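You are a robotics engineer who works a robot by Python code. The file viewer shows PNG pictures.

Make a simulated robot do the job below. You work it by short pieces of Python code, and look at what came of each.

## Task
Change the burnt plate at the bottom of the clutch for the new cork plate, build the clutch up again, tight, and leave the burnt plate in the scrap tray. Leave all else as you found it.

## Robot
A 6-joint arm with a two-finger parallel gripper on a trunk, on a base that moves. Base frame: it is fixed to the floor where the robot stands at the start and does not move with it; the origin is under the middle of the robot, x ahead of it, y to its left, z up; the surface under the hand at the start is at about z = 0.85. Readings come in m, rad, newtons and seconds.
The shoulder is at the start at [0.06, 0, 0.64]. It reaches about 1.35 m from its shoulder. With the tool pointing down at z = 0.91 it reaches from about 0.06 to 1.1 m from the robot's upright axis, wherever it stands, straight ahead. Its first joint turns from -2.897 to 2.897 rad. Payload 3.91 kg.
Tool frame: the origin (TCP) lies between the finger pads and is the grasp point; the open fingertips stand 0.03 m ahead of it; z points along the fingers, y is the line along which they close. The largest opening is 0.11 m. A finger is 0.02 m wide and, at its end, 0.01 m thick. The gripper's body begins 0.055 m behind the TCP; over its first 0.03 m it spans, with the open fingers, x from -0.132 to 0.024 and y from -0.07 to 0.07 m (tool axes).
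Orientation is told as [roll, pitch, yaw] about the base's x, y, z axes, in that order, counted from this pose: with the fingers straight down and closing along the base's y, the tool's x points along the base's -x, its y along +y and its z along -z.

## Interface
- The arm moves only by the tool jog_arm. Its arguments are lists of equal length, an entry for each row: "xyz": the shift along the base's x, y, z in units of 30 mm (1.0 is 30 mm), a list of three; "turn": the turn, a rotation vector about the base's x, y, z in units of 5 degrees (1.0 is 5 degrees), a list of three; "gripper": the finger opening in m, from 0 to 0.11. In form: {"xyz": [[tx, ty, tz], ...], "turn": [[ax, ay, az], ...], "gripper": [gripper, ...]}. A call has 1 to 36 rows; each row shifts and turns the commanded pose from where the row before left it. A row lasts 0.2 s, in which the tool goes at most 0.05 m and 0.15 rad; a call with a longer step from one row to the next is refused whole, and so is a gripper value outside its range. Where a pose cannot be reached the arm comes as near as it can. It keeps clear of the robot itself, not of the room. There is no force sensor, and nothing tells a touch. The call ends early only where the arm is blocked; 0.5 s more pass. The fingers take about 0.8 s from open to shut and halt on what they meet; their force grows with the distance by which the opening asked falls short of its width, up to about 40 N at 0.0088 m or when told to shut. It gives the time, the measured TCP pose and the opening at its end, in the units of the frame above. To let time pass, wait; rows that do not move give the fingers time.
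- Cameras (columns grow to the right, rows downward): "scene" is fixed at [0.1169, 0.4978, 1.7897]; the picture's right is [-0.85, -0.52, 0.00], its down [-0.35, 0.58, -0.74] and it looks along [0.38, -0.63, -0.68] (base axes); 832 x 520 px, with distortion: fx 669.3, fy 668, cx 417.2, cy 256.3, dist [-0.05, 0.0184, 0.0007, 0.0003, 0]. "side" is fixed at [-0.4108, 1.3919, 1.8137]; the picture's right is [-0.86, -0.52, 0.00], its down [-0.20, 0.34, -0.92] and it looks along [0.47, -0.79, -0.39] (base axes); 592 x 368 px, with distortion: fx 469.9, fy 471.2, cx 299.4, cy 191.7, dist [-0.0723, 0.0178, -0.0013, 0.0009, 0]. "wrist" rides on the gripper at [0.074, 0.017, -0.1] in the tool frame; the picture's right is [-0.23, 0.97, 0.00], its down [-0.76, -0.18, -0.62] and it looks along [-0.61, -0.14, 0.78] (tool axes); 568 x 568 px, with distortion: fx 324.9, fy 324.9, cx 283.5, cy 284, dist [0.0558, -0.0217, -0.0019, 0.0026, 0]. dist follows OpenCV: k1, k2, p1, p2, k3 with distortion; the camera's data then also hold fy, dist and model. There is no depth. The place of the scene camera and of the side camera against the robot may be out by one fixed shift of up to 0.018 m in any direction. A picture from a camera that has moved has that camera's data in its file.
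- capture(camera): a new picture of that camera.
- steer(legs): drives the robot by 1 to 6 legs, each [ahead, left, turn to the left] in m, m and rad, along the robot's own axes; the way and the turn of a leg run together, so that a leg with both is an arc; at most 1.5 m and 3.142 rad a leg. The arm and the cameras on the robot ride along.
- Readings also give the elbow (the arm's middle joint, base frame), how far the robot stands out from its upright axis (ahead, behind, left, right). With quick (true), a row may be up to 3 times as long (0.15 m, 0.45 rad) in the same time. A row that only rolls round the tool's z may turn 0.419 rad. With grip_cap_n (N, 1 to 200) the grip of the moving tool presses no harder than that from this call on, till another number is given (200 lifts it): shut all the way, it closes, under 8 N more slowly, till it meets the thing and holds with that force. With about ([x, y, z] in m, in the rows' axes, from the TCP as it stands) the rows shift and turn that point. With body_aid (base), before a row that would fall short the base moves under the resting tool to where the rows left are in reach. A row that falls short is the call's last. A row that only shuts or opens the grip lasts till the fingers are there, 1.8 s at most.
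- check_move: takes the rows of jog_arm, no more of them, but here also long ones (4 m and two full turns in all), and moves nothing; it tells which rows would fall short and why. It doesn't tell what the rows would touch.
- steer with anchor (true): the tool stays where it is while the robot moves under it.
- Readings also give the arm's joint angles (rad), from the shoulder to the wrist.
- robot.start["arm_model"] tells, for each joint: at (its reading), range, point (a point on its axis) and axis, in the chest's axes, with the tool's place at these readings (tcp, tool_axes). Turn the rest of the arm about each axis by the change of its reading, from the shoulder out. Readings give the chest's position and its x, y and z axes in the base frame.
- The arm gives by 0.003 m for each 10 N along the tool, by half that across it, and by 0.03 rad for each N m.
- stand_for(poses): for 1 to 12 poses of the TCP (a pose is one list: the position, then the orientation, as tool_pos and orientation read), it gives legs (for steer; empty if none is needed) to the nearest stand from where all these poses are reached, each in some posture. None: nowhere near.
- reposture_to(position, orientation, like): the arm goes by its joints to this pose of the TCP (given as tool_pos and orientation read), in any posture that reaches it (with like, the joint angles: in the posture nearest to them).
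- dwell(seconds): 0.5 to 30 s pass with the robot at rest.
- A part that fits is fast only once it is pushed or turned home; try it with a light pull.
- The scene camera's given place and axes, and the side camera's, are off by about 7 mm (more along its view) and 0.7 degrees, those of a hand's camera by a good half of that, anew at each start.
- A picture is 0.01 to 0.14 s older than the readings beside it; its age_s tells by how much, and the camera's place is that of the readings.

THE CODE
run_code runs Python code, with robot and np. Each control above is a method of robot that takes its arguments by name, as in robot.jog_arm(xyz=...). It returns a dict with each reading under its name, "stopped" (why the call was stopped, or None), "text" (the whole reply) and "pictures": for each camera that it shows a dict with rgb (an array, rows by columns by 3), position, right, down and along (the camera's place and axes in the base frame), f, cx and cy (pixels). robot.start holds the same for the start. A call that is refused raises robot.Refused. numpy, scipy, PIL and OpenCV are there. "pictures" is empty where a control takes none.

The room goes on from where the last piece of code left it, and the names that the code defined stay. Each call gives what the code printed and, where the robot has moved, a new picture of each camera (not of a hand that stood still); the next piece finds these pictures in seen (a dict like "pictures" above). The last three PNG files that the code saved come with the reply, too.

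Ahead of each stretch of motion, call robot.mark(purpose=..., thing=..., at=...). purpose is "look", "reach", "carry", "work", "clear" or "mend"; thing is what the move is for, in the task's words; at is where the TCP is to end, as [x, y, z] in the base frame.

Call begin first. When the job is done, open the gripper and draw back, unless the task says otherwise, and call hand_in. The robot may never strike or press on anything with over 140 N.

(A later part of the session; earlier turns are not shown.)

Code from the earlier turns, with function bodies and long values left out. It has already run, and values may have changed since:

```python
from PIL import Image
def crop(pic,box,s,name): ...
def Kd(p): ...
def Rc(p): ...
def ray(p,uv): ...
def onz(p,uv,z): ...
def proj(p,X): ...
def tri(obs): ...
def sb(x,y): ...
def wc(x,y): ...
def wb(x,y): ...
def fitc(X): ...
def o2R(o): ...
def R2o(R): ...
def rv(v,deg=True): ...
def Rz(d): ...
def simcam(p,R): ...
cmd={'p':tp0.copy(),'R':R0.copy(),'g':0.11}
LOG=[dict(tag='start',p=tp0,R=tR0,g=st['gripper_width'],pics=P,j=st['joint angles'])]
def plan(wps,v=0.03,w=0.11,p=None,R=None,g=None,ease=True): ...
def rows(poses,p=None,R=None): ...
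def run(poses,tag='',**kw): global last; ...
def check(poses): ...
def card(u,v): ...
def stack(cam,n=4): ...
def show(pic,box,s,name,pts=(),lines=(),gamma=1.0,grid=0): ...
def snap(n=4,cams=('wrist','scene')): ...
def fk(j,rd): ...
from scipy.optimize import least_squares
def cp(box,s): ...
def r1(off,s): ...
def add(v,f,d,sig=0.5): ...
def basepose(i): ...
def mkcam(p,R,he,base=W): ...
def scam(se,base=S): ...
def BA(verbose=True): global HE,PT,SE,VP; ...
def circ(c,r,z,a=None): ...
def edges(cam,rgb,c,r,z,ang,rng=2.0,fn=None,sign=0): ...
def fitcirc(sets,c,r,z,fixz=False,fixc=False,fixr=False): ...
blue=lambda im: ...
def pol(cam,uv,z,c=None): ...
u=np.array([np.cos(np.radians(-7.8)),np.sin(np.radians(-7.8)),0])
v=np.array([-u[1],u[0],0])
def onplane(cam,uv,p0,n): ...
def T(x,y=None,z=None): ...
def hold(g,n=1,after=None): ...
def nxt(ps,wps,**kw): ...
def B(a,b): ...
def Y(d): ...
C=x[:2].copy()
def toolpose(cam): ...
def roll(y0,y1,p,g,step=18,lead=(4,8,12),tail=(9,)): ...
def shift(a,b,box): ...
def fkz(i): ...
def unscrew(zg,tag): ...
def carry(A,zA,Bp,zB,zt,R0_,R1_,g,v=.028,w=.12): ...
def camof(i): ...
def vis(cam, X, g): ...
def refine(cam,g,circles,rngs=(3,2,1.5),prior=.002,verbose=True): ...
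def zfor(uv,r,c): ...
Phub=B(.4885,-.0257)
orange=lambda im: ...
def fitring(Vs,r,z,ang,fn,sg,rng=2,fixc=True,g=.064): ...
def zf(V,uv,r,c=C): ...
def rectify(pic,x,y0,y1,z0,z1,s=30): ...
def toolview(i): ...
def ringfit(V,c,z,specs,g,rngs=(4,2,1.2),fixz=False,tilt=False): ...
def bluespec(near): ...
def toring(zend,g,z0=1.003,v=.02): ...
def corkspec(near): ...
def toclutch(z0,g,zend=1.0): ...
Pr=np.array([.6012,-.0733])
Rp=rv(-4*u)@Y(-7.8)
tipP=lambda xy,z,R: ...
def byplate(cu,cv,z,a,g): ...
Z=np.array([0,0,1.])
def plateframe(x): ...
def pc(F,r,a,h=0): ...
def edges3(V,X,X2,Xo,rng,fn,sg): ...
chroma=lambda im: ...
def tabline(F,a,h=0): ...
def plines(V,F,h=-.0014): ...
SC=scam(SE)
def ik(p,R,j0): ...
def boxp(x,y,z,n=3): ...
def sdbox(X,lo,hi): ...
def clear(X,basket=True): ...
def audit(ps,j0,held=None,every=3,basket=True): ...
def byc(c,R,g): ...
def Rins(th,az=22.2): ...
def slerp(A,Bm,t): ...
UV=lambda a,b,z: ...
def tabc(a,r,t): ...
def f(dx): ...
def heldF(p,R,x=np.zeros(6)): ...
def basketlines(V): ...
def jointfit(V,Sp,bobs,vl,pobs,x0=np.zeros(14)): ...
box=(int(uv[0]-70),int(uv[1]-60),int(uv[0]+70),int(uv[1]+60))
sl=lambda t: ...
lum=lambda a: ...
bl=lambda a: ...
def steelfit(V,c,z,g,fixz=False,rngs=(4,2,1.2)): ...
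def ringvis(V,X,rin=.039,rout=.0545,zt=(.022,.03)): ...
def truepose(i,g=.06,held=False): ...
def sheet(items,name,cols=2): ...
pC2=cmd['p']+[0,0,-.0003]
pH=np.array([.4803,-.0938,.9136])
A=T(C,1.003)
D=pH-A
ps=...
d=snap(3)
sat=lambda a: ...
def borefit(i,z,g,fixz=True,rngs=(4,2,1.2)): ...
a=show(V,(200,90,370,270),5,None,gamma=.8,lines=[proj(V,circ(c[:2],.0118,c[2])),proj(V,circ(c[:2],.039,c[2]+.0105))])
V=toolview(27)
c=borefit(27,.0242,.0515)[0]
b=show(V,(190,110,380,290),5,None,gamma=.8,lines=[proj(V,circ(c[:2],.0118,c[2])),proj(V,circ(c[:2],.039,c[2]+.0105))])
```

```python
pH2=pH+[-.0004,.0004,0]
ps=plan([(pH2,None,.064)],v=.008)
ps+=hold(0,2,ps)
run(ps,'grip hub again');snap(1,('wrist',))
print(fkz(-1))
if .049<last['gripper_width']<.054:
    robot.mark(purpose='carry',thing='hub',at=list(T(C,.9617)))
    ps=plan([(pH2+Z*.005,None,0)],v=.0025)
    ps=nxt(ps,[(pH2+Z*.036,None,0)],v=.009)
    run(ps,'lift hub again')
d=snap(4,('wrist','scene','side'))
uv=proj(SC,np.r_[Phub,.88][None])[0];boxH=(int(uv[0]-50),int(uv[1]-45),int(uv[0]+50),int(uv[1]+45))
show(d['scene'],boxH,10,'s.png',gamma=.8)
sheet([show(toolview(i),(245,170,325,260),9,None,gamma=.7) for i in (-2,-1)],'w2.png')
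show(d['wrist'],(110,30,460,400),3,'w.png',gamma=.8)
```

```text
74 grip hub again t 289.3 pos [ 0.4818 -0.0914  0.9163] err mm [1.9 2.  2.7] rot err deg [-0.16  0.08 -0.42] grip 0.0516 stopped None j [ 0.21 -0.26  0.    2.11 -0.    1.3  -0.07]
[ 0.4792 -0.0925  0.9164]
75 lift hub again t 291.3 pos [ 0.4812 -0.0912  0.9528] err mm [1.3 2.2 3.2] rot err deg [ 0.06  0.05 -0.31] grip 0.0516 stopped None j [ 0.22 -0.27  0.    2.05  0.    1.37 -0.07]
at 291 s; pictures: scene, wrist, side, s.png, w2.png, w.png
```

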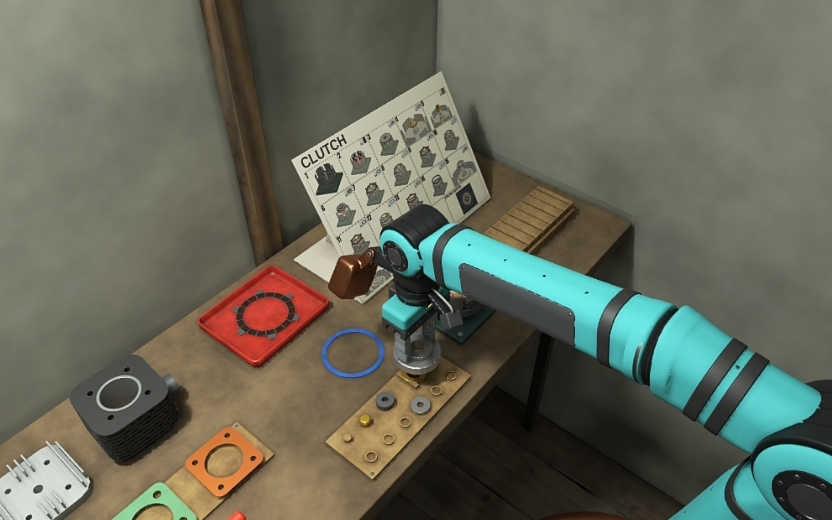

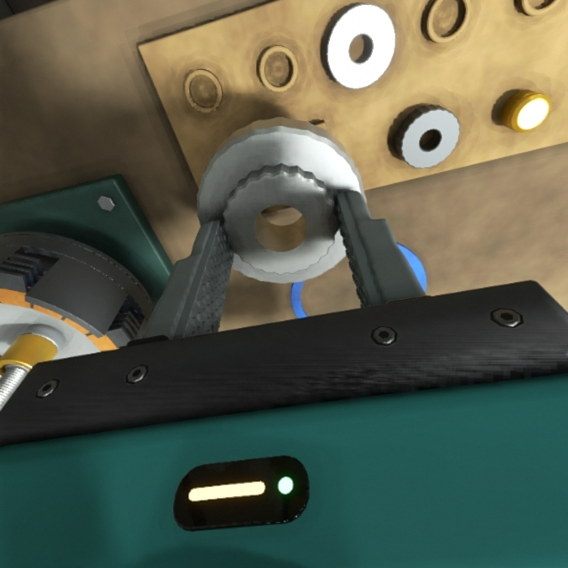

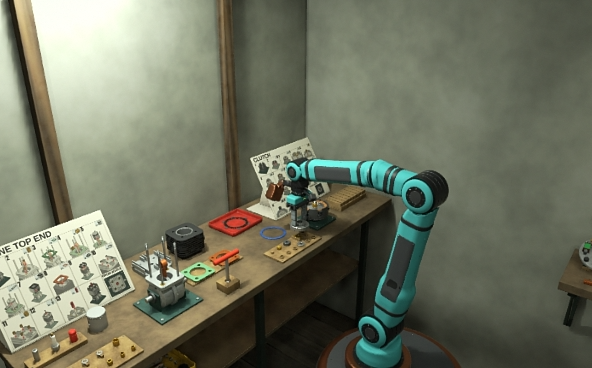

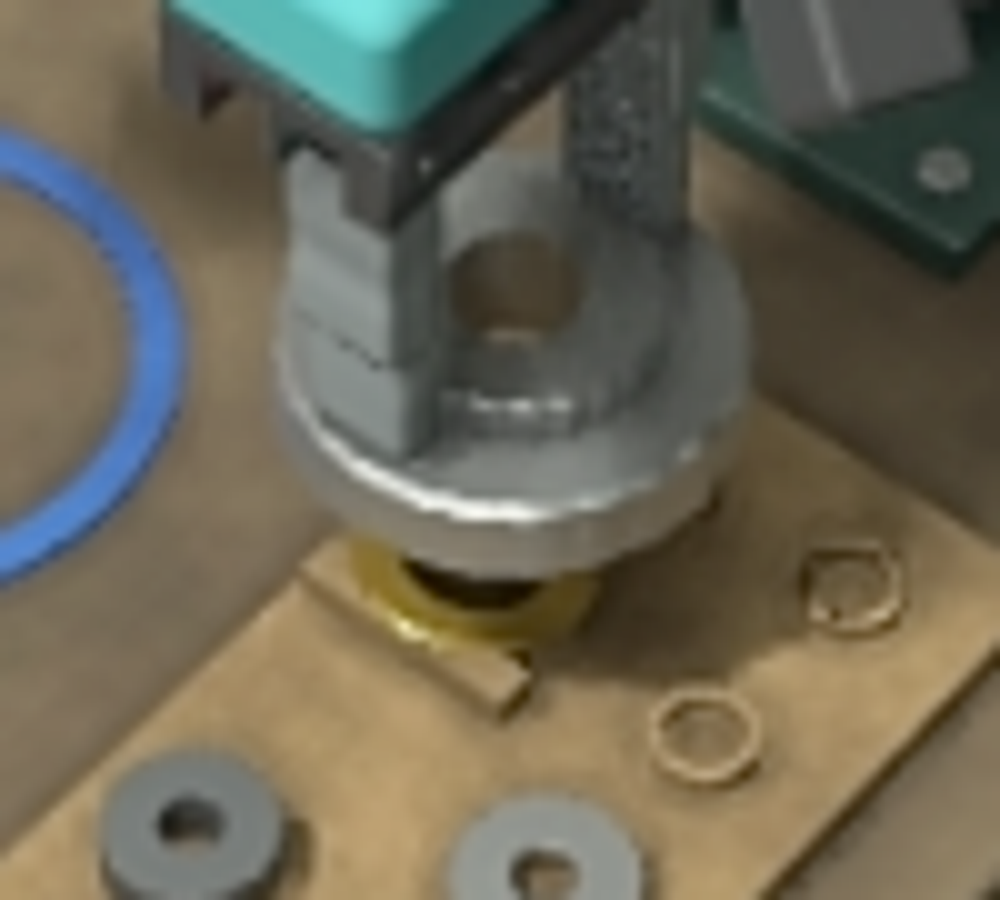

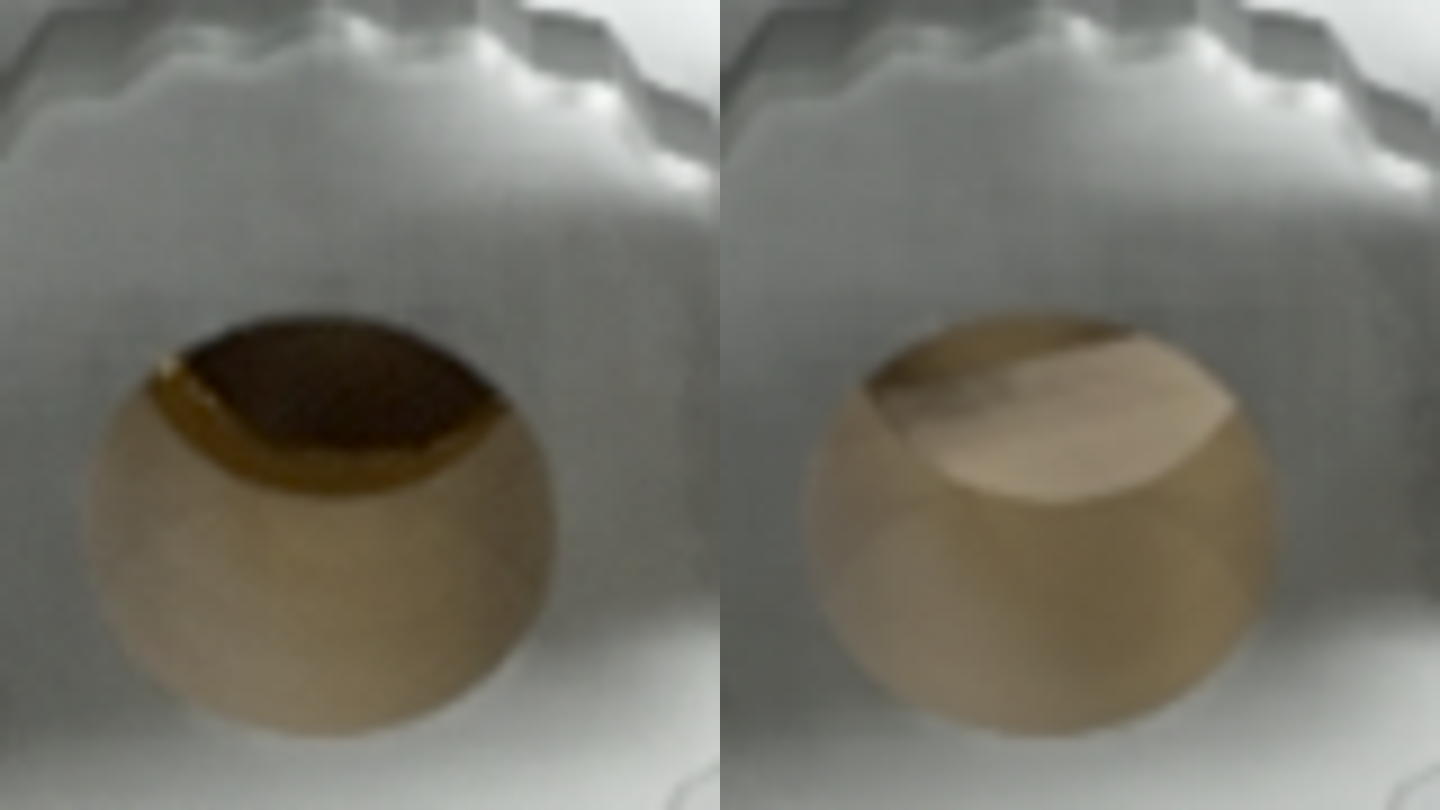

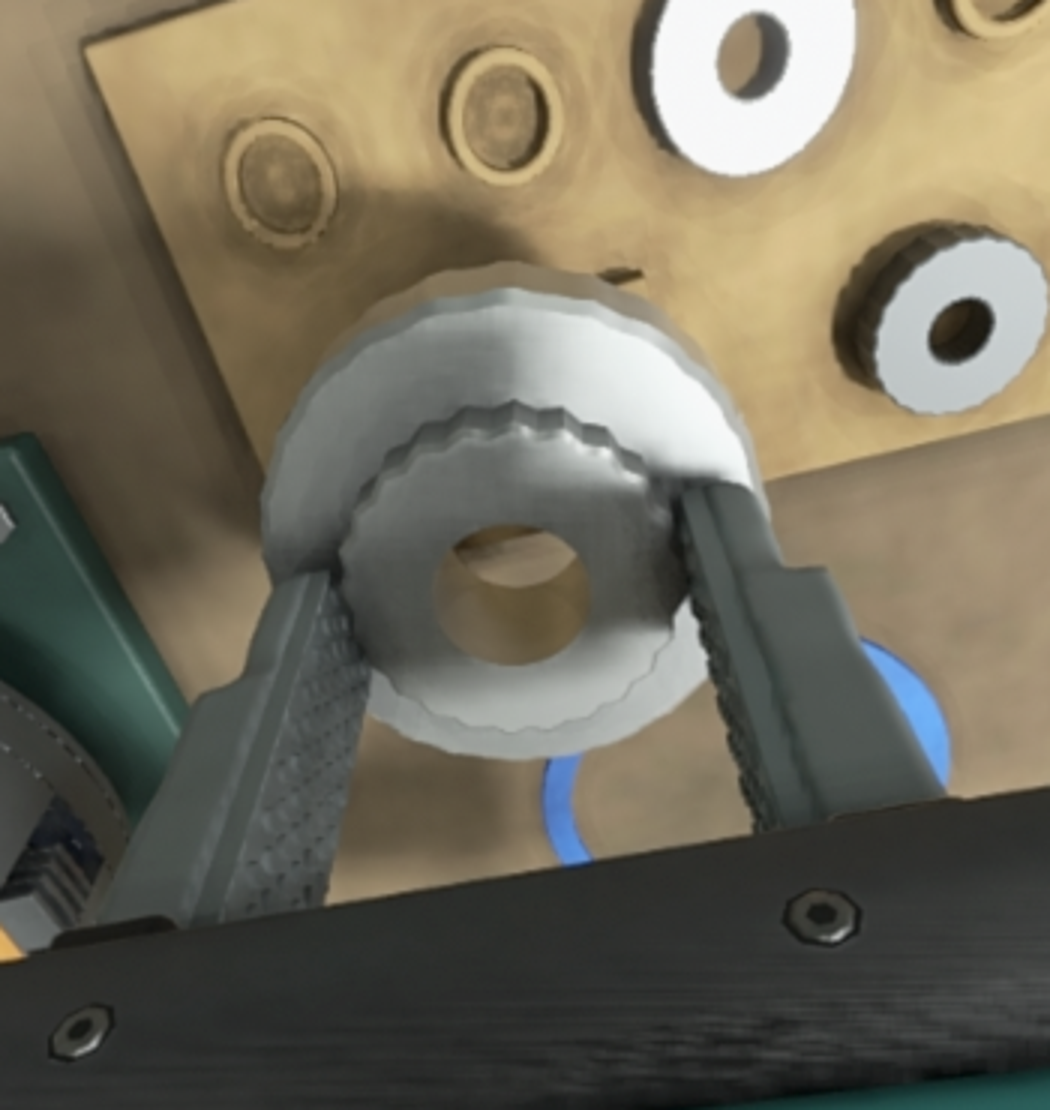

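```python
V=toolview(75);c=borefit(75,.0245,.0516,False)[0];print('top',c)
for h in (.022,.024,.026,.028):
    r_=ringfit(V,c[:2],c[2]+h,[(.0118,0,np.arange(140,225,4),None,0)],.0516,fixz=True,rngs=(3,2));print(h,r_)
print('ring by scene',ringfit(dict(SC,rgb=LOG[75]['pics']['scene']['rgb']),Pr,.8517,[(.0465,0,np.arange(0,360,4),blue,1),(.0545,0,np.arange(0,360,4),blue,-1)],0,fixz=True) if False else '')
S=dict(SC,rgb=LOG[75]['pics']['scene']['rgb'])
def sfit(S,c,z,specs,rngs=(3,2,1.2)):
    c=np.array(c,float)
    for rg in rngs:
        sets=[(r,edges(S,S['rgb'],c,r,z,ang,rg,fn,sg)) for r,ang,fn,sg in specs]
        s=least_squares(lambda x:np.concatenate([np.linalg.norm(onz(S,uv,z)[:,:2]-x,axis=1)-r for r,uv in sets])/.0003,c,loss='cauchy',x_scale=.001);c=s.x
    return c,np.median(np.abs(s.fun))*.3
print('ring scene',sfit(S,Pr,.851,[(.0465,np.arange(0,360,4),blue,1),(.0545,np.arange(0,360,4),blue,-1)]))
print('ring 34',ringfit(camof(34),Pr,.8517,bluespec(180),.065,fixz=True))
show(V,(190,110,380,290),6,'w.png',gamma=.8,lines=[proj(V,circ(c[:2],.0118,c[2])),proj(V,circ(c[:2],.0118,c[2]+.026)),proj(V,circ(c[:2],.039,c[2]+.026))])
```

```text
top [ 0.0014 -0.0004  0.0251]
0.022 (array([0.0031, 0.0006, 0.0471]), np.float64(0.058), 22)
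0.024 (array([0.0021, 0.0004, 0.0491]), np.float64(0.057), 22)
0.026 (array([0.001 , 0.0002, 0.0511]), np.float64(0.056), 22)
0.028 (array([-0.    , -0.    ,  0.0531]), np.float64(0.057), 22)
ring by scene 
ring scene (array([ 0.6002, -0.0713]), np.float64(0.423101257692328))
ring 34 (array([ 0.6002, -0.0731,  0.8517]), np.float64(0.141), 92)
at 291 s; pictures: w.png
```

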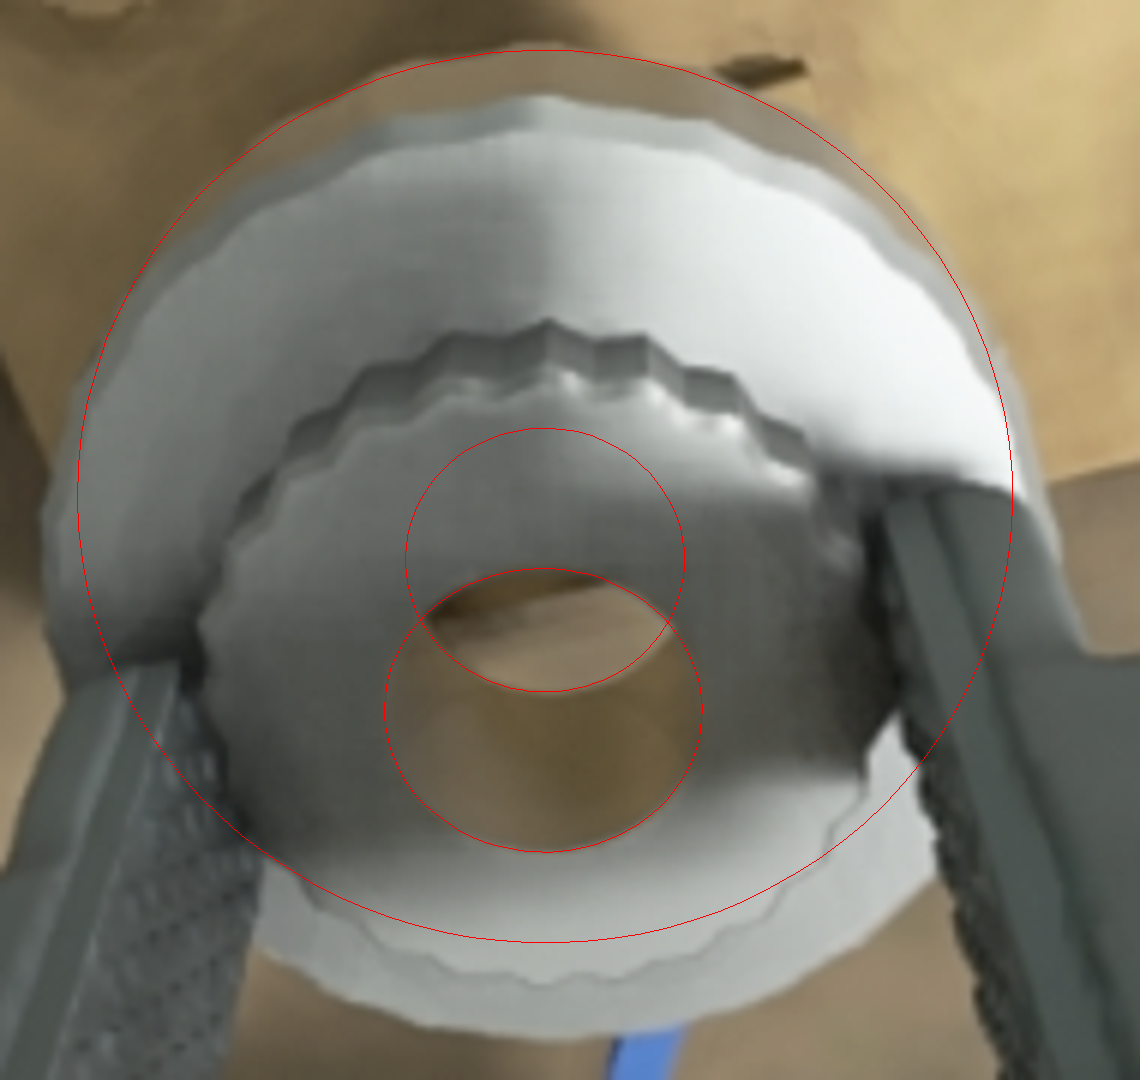

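```python
Ph2=np.array([.6014,-.0724])
pH3=T(Ph2,.8995)
robot.mark(purpose='mend',thing='hub',at=list(pH3))
A=cmd['p'].copy();D=pH3-A;D[2]=0
ps=plan([(A+D*.6-Z*.005,None,0),(pH3-D*.04+Z*.024,None,0),(pH3+Z*.01,None,0)],v=.022)
ps=nxt(ps,[(pH3,None,0)],v=.003)
run(ps,'hub in ring');d=snap(3)
print(fkz(-1)-cmd['p'])
show(d['wrist'],(100,0,470,400),3,'w.png',gamma=.8)
show(d['scene'],(310,300,470,420),7,'s.png',gamma=.8)
```

```text
76 hub in ring t 294.6 pos [ 0.6032 -0.0735  0.8995] err mm [3.  1.2 2.1] rot err deg [ 0.06  0.05 -0.31] grip 0.0516 stopped None j [ 0.13 -0.06  0.    1.95  0.    1.25  0.01]
[-0.0013  0.0009  0.0045]
at 295 s; pictures: scene, wrist, side, w.png, s.png
```

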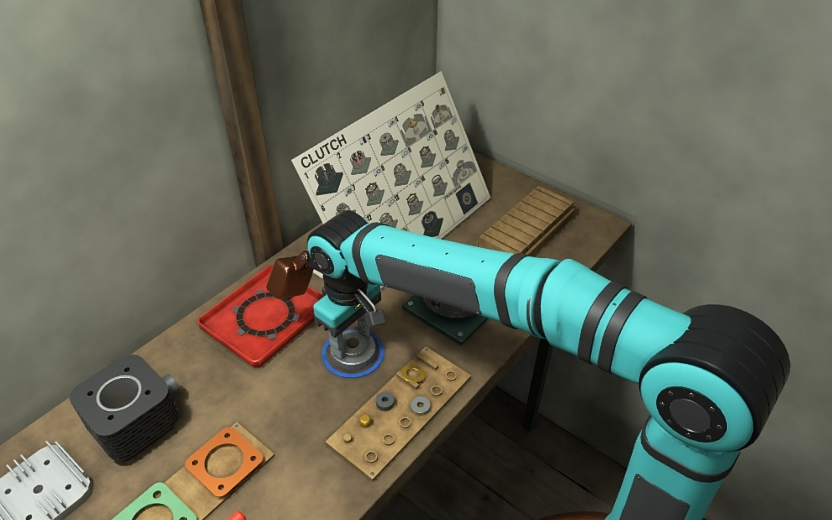

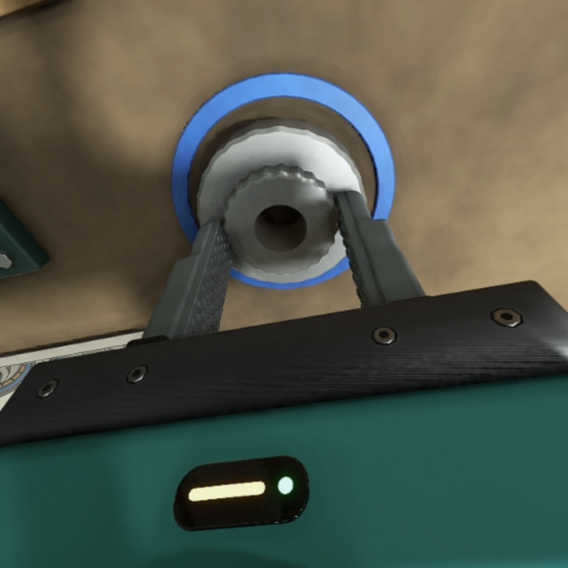

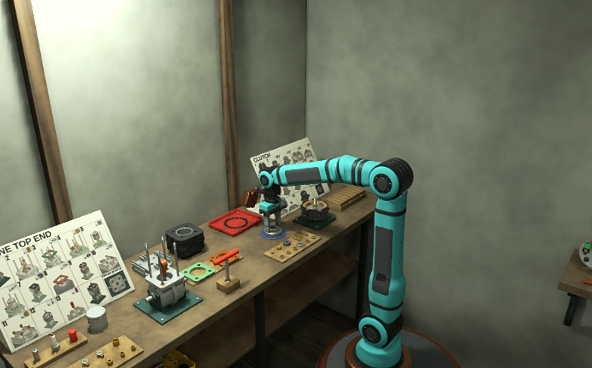

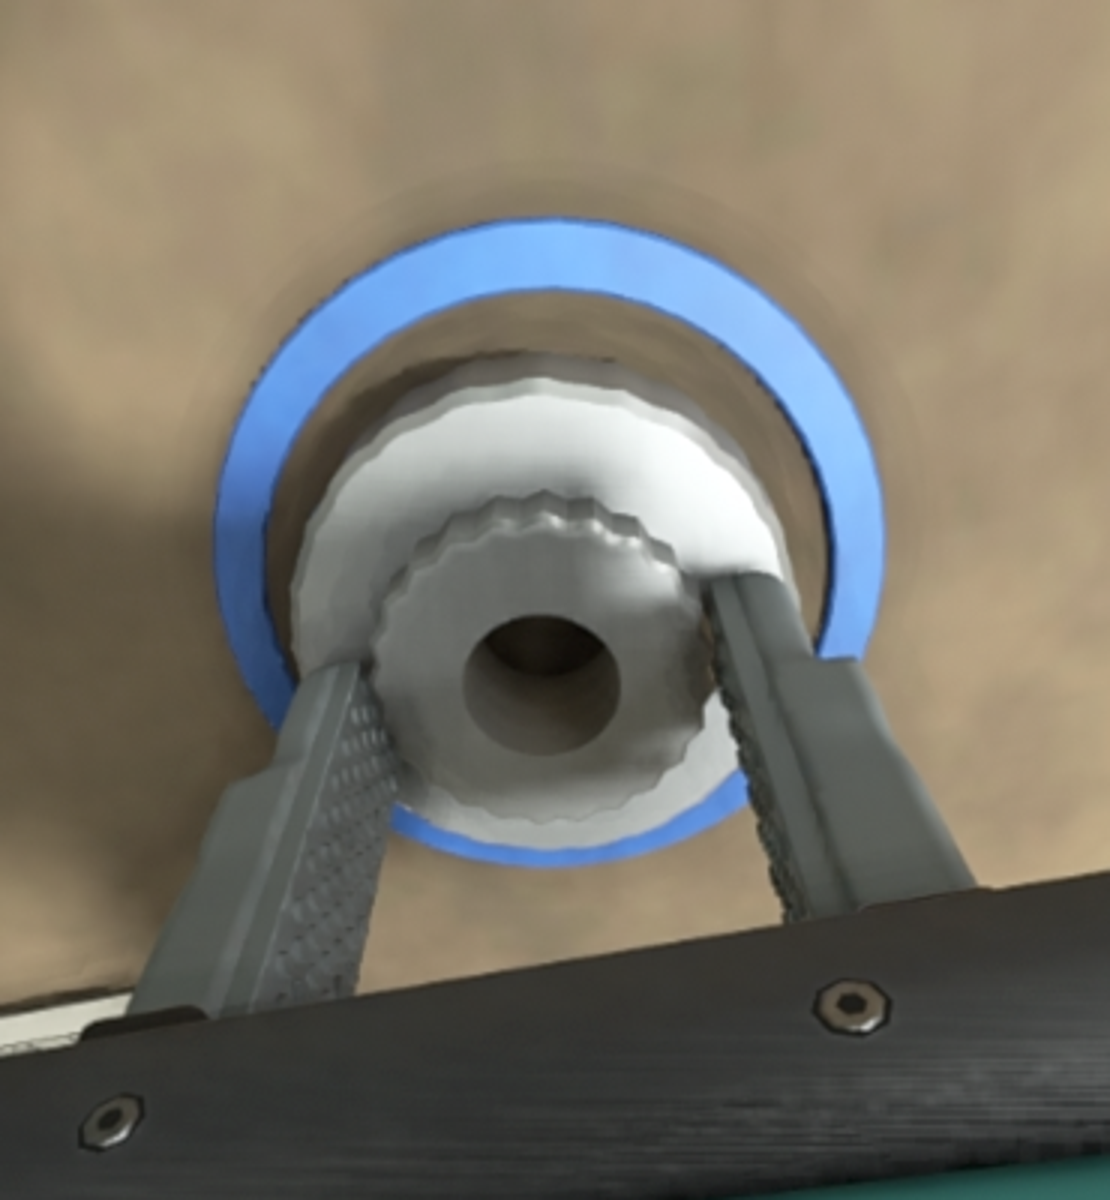

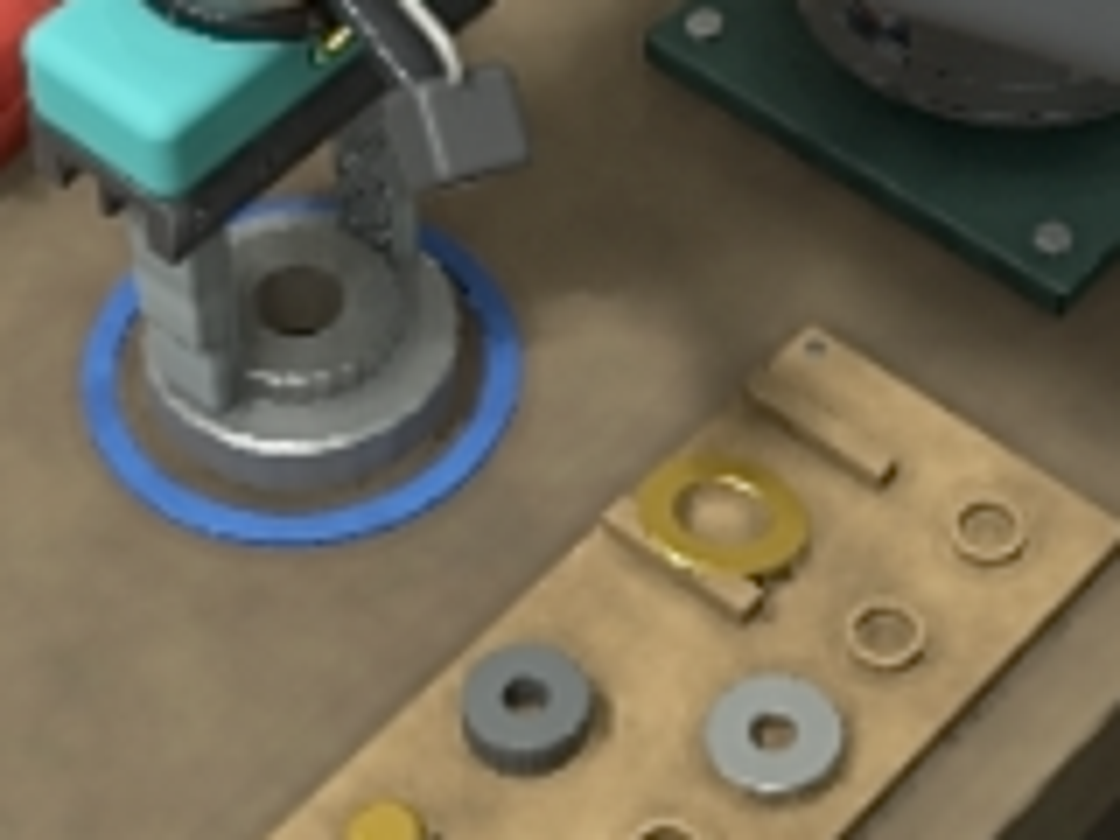

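```python
print(ringfit(toolview(76),(0,0),.0485,[(.0465,0,np.arange(-75,76,3),blue,1),(.0545,0,np.arange(-100,101,3),blue,-1),(.0545,0,np.arange(150,211,3),blue,-1)],.0516))
print(borefit(76,.0245,.0516,False))
S=dict(SC,rgb=LOG[76]['pics']['scene']['rgb'])
bx=(390,340,450,398)
show(S,bx,18,'s.png',gamma=.8,grid=5)
# earlier views of the rails
sheet([show(LOG[i]['pics']['wrist'],(0,0,568,400),1.6,None,gamma=.8) for i in (19,23,24,6)],'w.png')
```

```text
(array([0.0019, 0.0008, 0.0491]), np.float64(0.039), 136)
(array([ 0.001 , -0.0005,  0.0257]), np.float64(0.046), 72)
at 295 s; pictures: s.png, w.png
```

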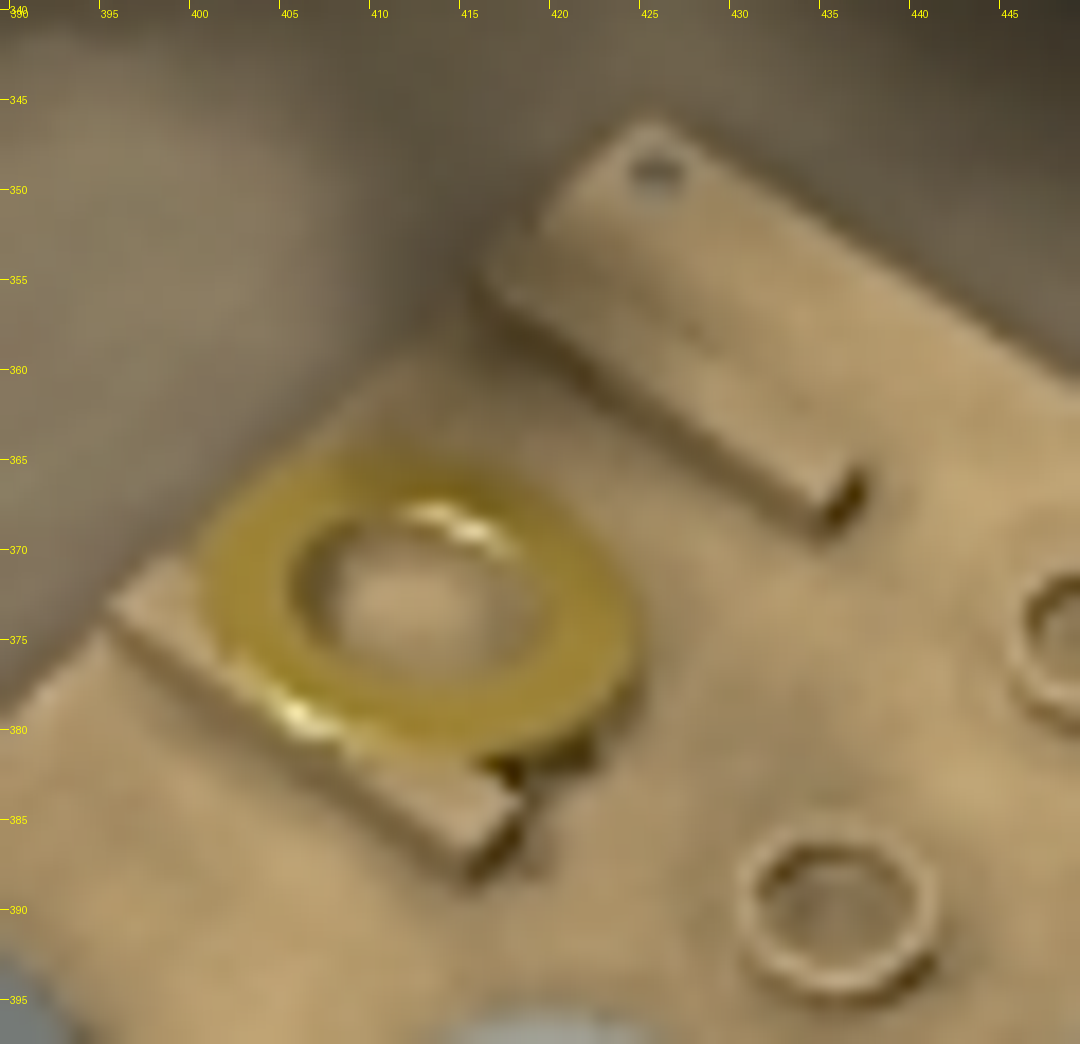

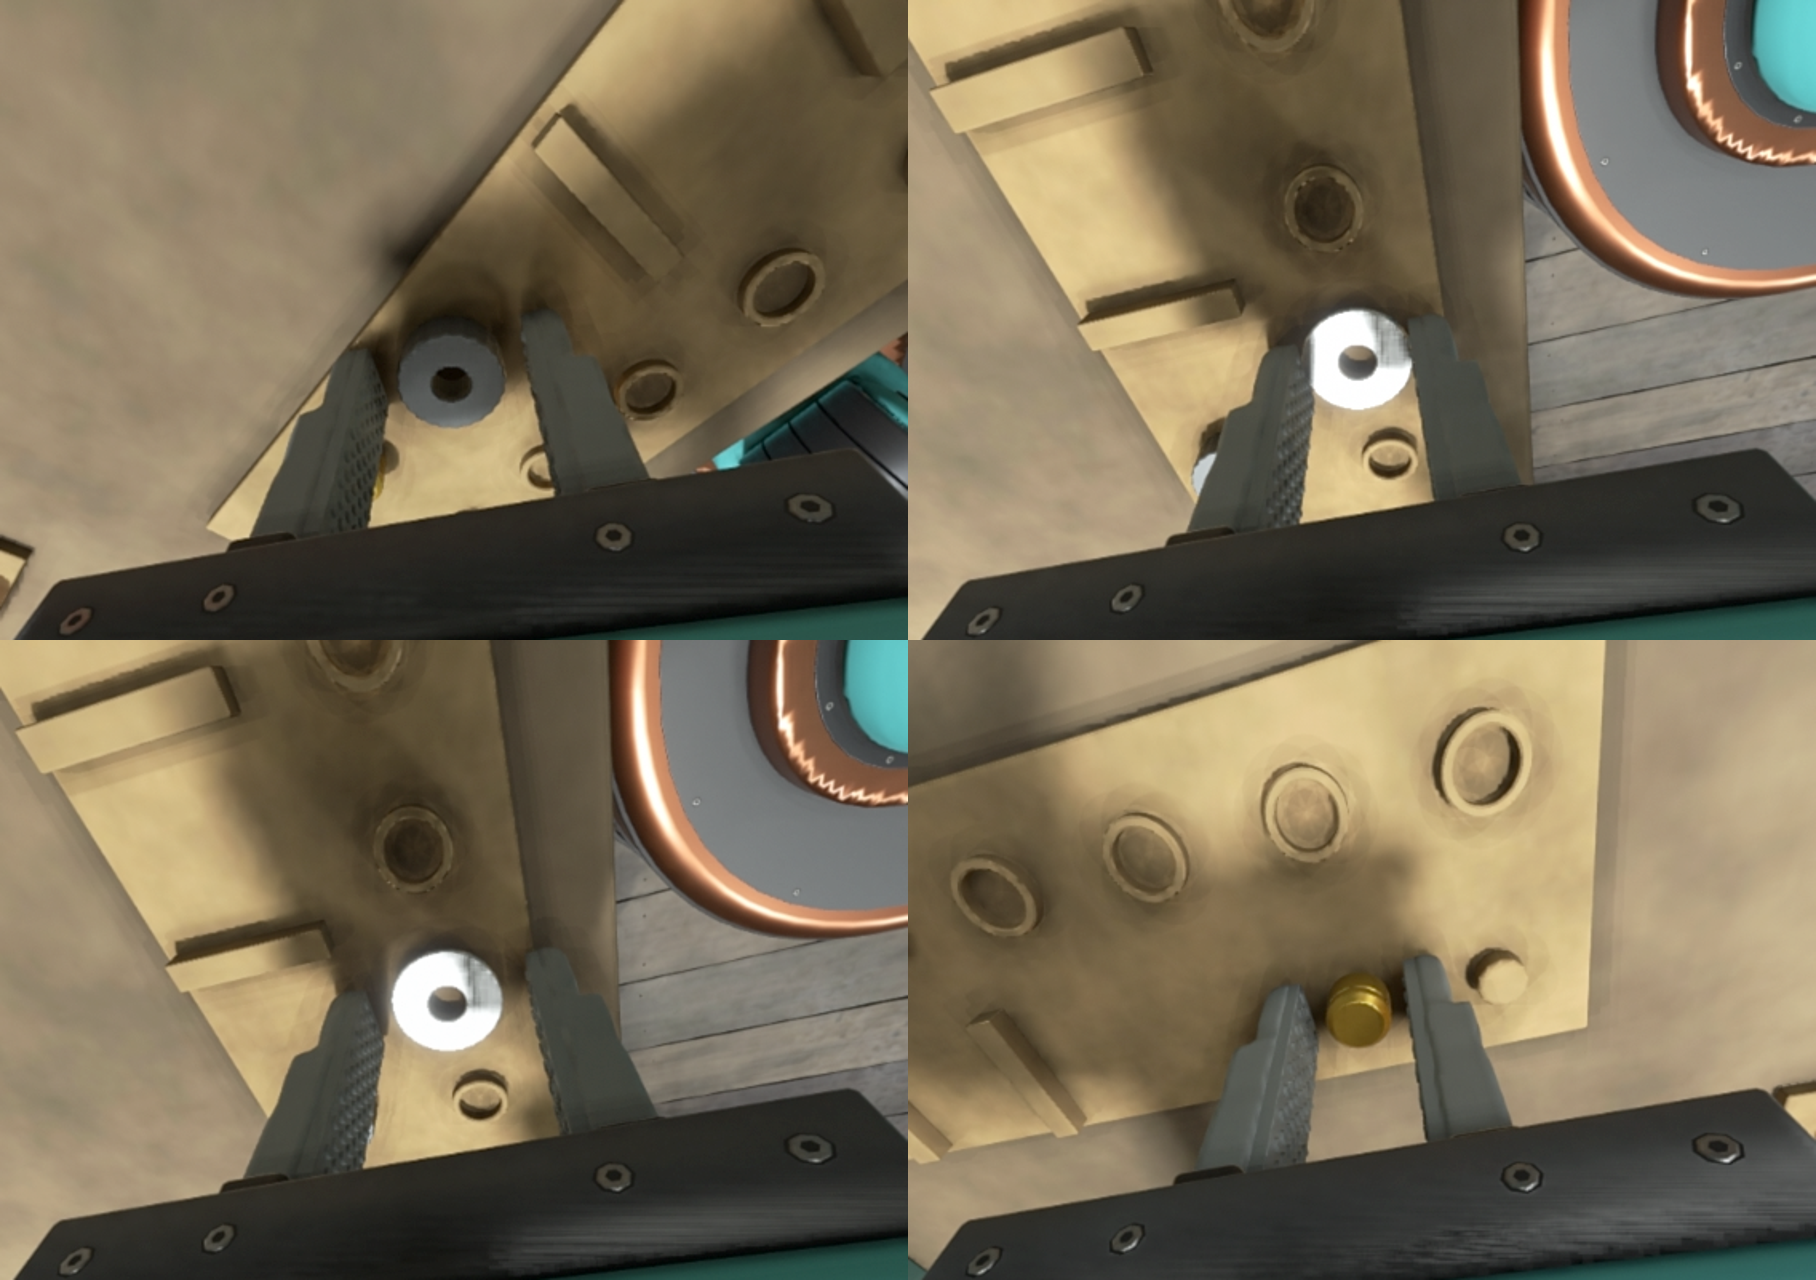

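```python
f=cp(bx,18)
for nm,pt,z in (('railL top corners',[(105,603),(465,850),(528,795),(165,553)],.861),('railR top',[(478,265),(812,512),(862,465)],.861)):
    P=onz(SC,np.array([f(*q) for q in pt]),z);print(nm,np.c_[P@u,P@v].round(4))
V=camof(24);f2=cp((0,0,568,400),1.6)
for nm,pt in (('L',[(166,963-640),(183,990-640),(331,955-640),(322,927-640)]),('R',[(17,728-640),(45,772-640),(236,712-640),(218,668-640)])):
    for z in (.860,.862):
        P=onz(V,np.array([f2(*q) for q in pt]),z);print(nm,z,np.c_[P@u,P@v].round(4).tolist())
yel=lambda a:(a[...,0]+a[...,1])/2-a[...,2]*1.5
outer=np.array([f(*q) for q in [(197,580),(215,650),(300,725),(420,762),(520,752),(610,695),(640,630),(610,550),(520,470),(400,440),(300,458),(225,510)]])
inner=np.array([f(*q) for q in [(290,580),(325,650),(430,688),(520,665),(556,610),(520,545),(430,510),(340,522)]])
def wF(x): return (np.array(x[:3]),rv(u*x[3]+v*x[4],False))
def res(x):
    F=wF([x[0],x[1],.8597,x[2],0]);n=F[1][:,2]
    return np.r_[np.linalg.norm(onplane(SC,outer,F[0],n)-F[0],axis=1)-x[3],np.linalg.norm(onplane(SC,inner,F[0],n)-F[0],axis=1)-x[4]]*1e3
s=least_squares(res,[.48,-.08,.15,.021,.012]);print(s.x,s.fun.round(2),s.x[:2]@u[:2],s.x[:2]@v[:2])
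```

```text
railL top corners [[ 0.5112  0.0025]
 [ 0.4671  0.0025]
 [ 0.4665 -0.006 ]
 [ 0.5107 -0.0056]]
railR top [[ 0.5099 -0.0511]
 [ 0.4666 -0.0485]
 [ 0.4664 -0.056 ]]
L 0.86 [[0.5108, -0.0033], [0.5108, 0.0049], [0.4665, 0.0047], [0.4659, -0.003]]
L 0.862 [[0.5095, -0.0039], [0.5095, 0.0042], [0.4658, 0.004], [0.4652, -0.0036]]
R 0.86 [[0.511, -0.0561], [0.5109, -0.0481], [0.4655, -0.0482], [0.4656, -0.0553]]
R 0.862 [[0.5097, -0.0559], [0.5096, -0.048], [0.4649, -0.0482], [0.4649, -0.0551]]
[ 0.4824 -0.0839  0.1926  0.021   0.0123] [ 0.13  0.33  0.1   0.31  0.12 -0.18  0.01 -0.78 -0.12  0.23 -0.07 -0.08  0.13 -0.34 -0.58 -0.08  0.75  0.5  -0.19 -0.19] 0.4893392421570303 -0.017626754994268936
at 295 s; pictures: none, as the robot has not moved
```

```python
Wc=np.array([.4824,-.0839,.8594])
Rw=rv(u*10)@Y(82)
pW=T(Wc-Rw[:,2]*.0295)
A=cmd['p'].copy()
ps1=[(A,Y(-8),.064)]+plan([(A+Z*.02,None,.064)],v=.012,g=.064)
ps=nxt(ps1,[(A*.55+pW*.45+Z*.052,slerp(Y(-8),Rw,.5),.06),(pW-Rw[:,2]*.042+[.012,0,0],slerp(Y(-8),Rw,.93),.056),(pW-Rw[:,2]*.022,Rw,.056)],v=.02,w=.135)
full=nxt(ps,[(pW,Rw,.056)])
audit(full,np.array(LOG[-1]['j']),every=4);r=check(full)
```

```text
0 [ 0.6   -0.075  0.897] [ 0.14 -0.06  1.95  0.    1.24  0.  ] 
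4 [ 0.588 -0.076  0.924] [ 0.15 -0.09  1.94  0.02  1.28 -0.19] 
8 [ 0.555 -0.081  0.94 ] [ 0.19 -0.16  1.97  0.08  1.3  -0.73] 
12 [ 0.519 -0.09   0.936] [ 0.25 -0.21  2.03  0.14  1.31 -1.26] 
16 [ 0.486 -0.097  0.918] [ 0.3  -0.24  2.09  0.17  1.32 -1.72] 
18 [ 0.481 -0.091  0.886] [ 0.29 -0.24  2.15  0.18  1.26 -1.78] 
max joint step 0.14 {'body': (np.float64(0.043), 'board', 18), 'copper': (np.float64(0.054), 'card', 0), 'cam': (np.float64(0.019), 'basket', 18), 'wrist': (np.float64(0.1), 'basket', 18), 'fingers': (np.float64(-0.016), 'board', 17)}
every row is in reach
at 295 s; pictures: scene, wrist, side
```

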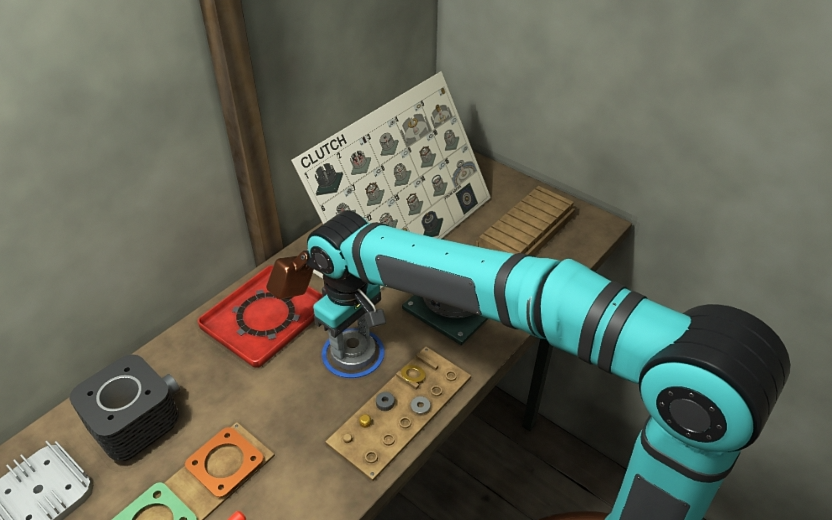

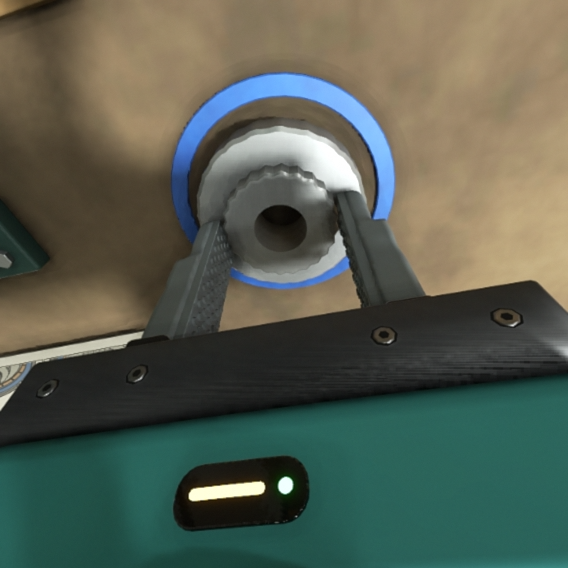

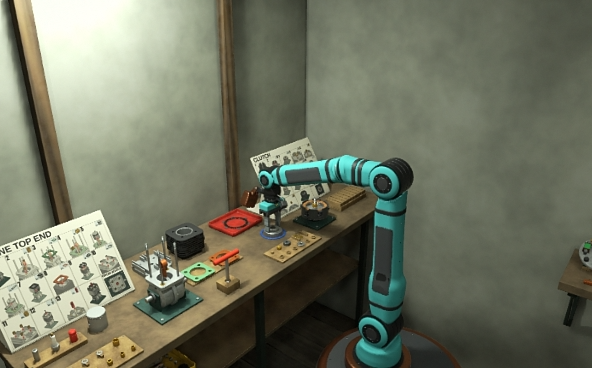

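```python
robot.mark(purpose='reach',thing='brass thrust washer',at=list(pW))
ps=[(p,R,min(g,.064) if k<10 else .052+(g-.056)*.0+max(0,(14-k))*.002) for k,(p,R,g) in enumerate(ps)]
print([round(g,3) for p,R,g in ps])
run(ps,'above thrust washer');d=snap(4)
show(d['wrist'],(140,60,440,360),4,'w.png',gamma=.8,grid=20)
show(d['scene'],(310,300,470,420),7,'s.png',gamma=.8)
```

```text
[0.064, np.float64(0.064), np.float64(0.064), np.float64(0.064), np.float64(0.063), np.float64(0.062), np.float64(0.062), np.float64(0.061), np.float64(0.061), np.float64(0.06), np.float64(0.06), np.float64(0.058), np.float64(0.056), np.float64(0.054), np.float64(0.052), np.float64(0.052), np.float64(0.052), np.float64(0.052)]
77 above thrust washer t 298.9 pos [ 0.4827 -0.0926  0.9104] err mm [2.7 2.5 2.4] rot err deg [-0.1  -0.08 -0.25] grip 0.0516 stopped None j [ 0.3  -0.25  0.    2.11  0.18  1.31 -1.77]
at 299 s; pictures: scene, wrist, side, w.png, s.png
```

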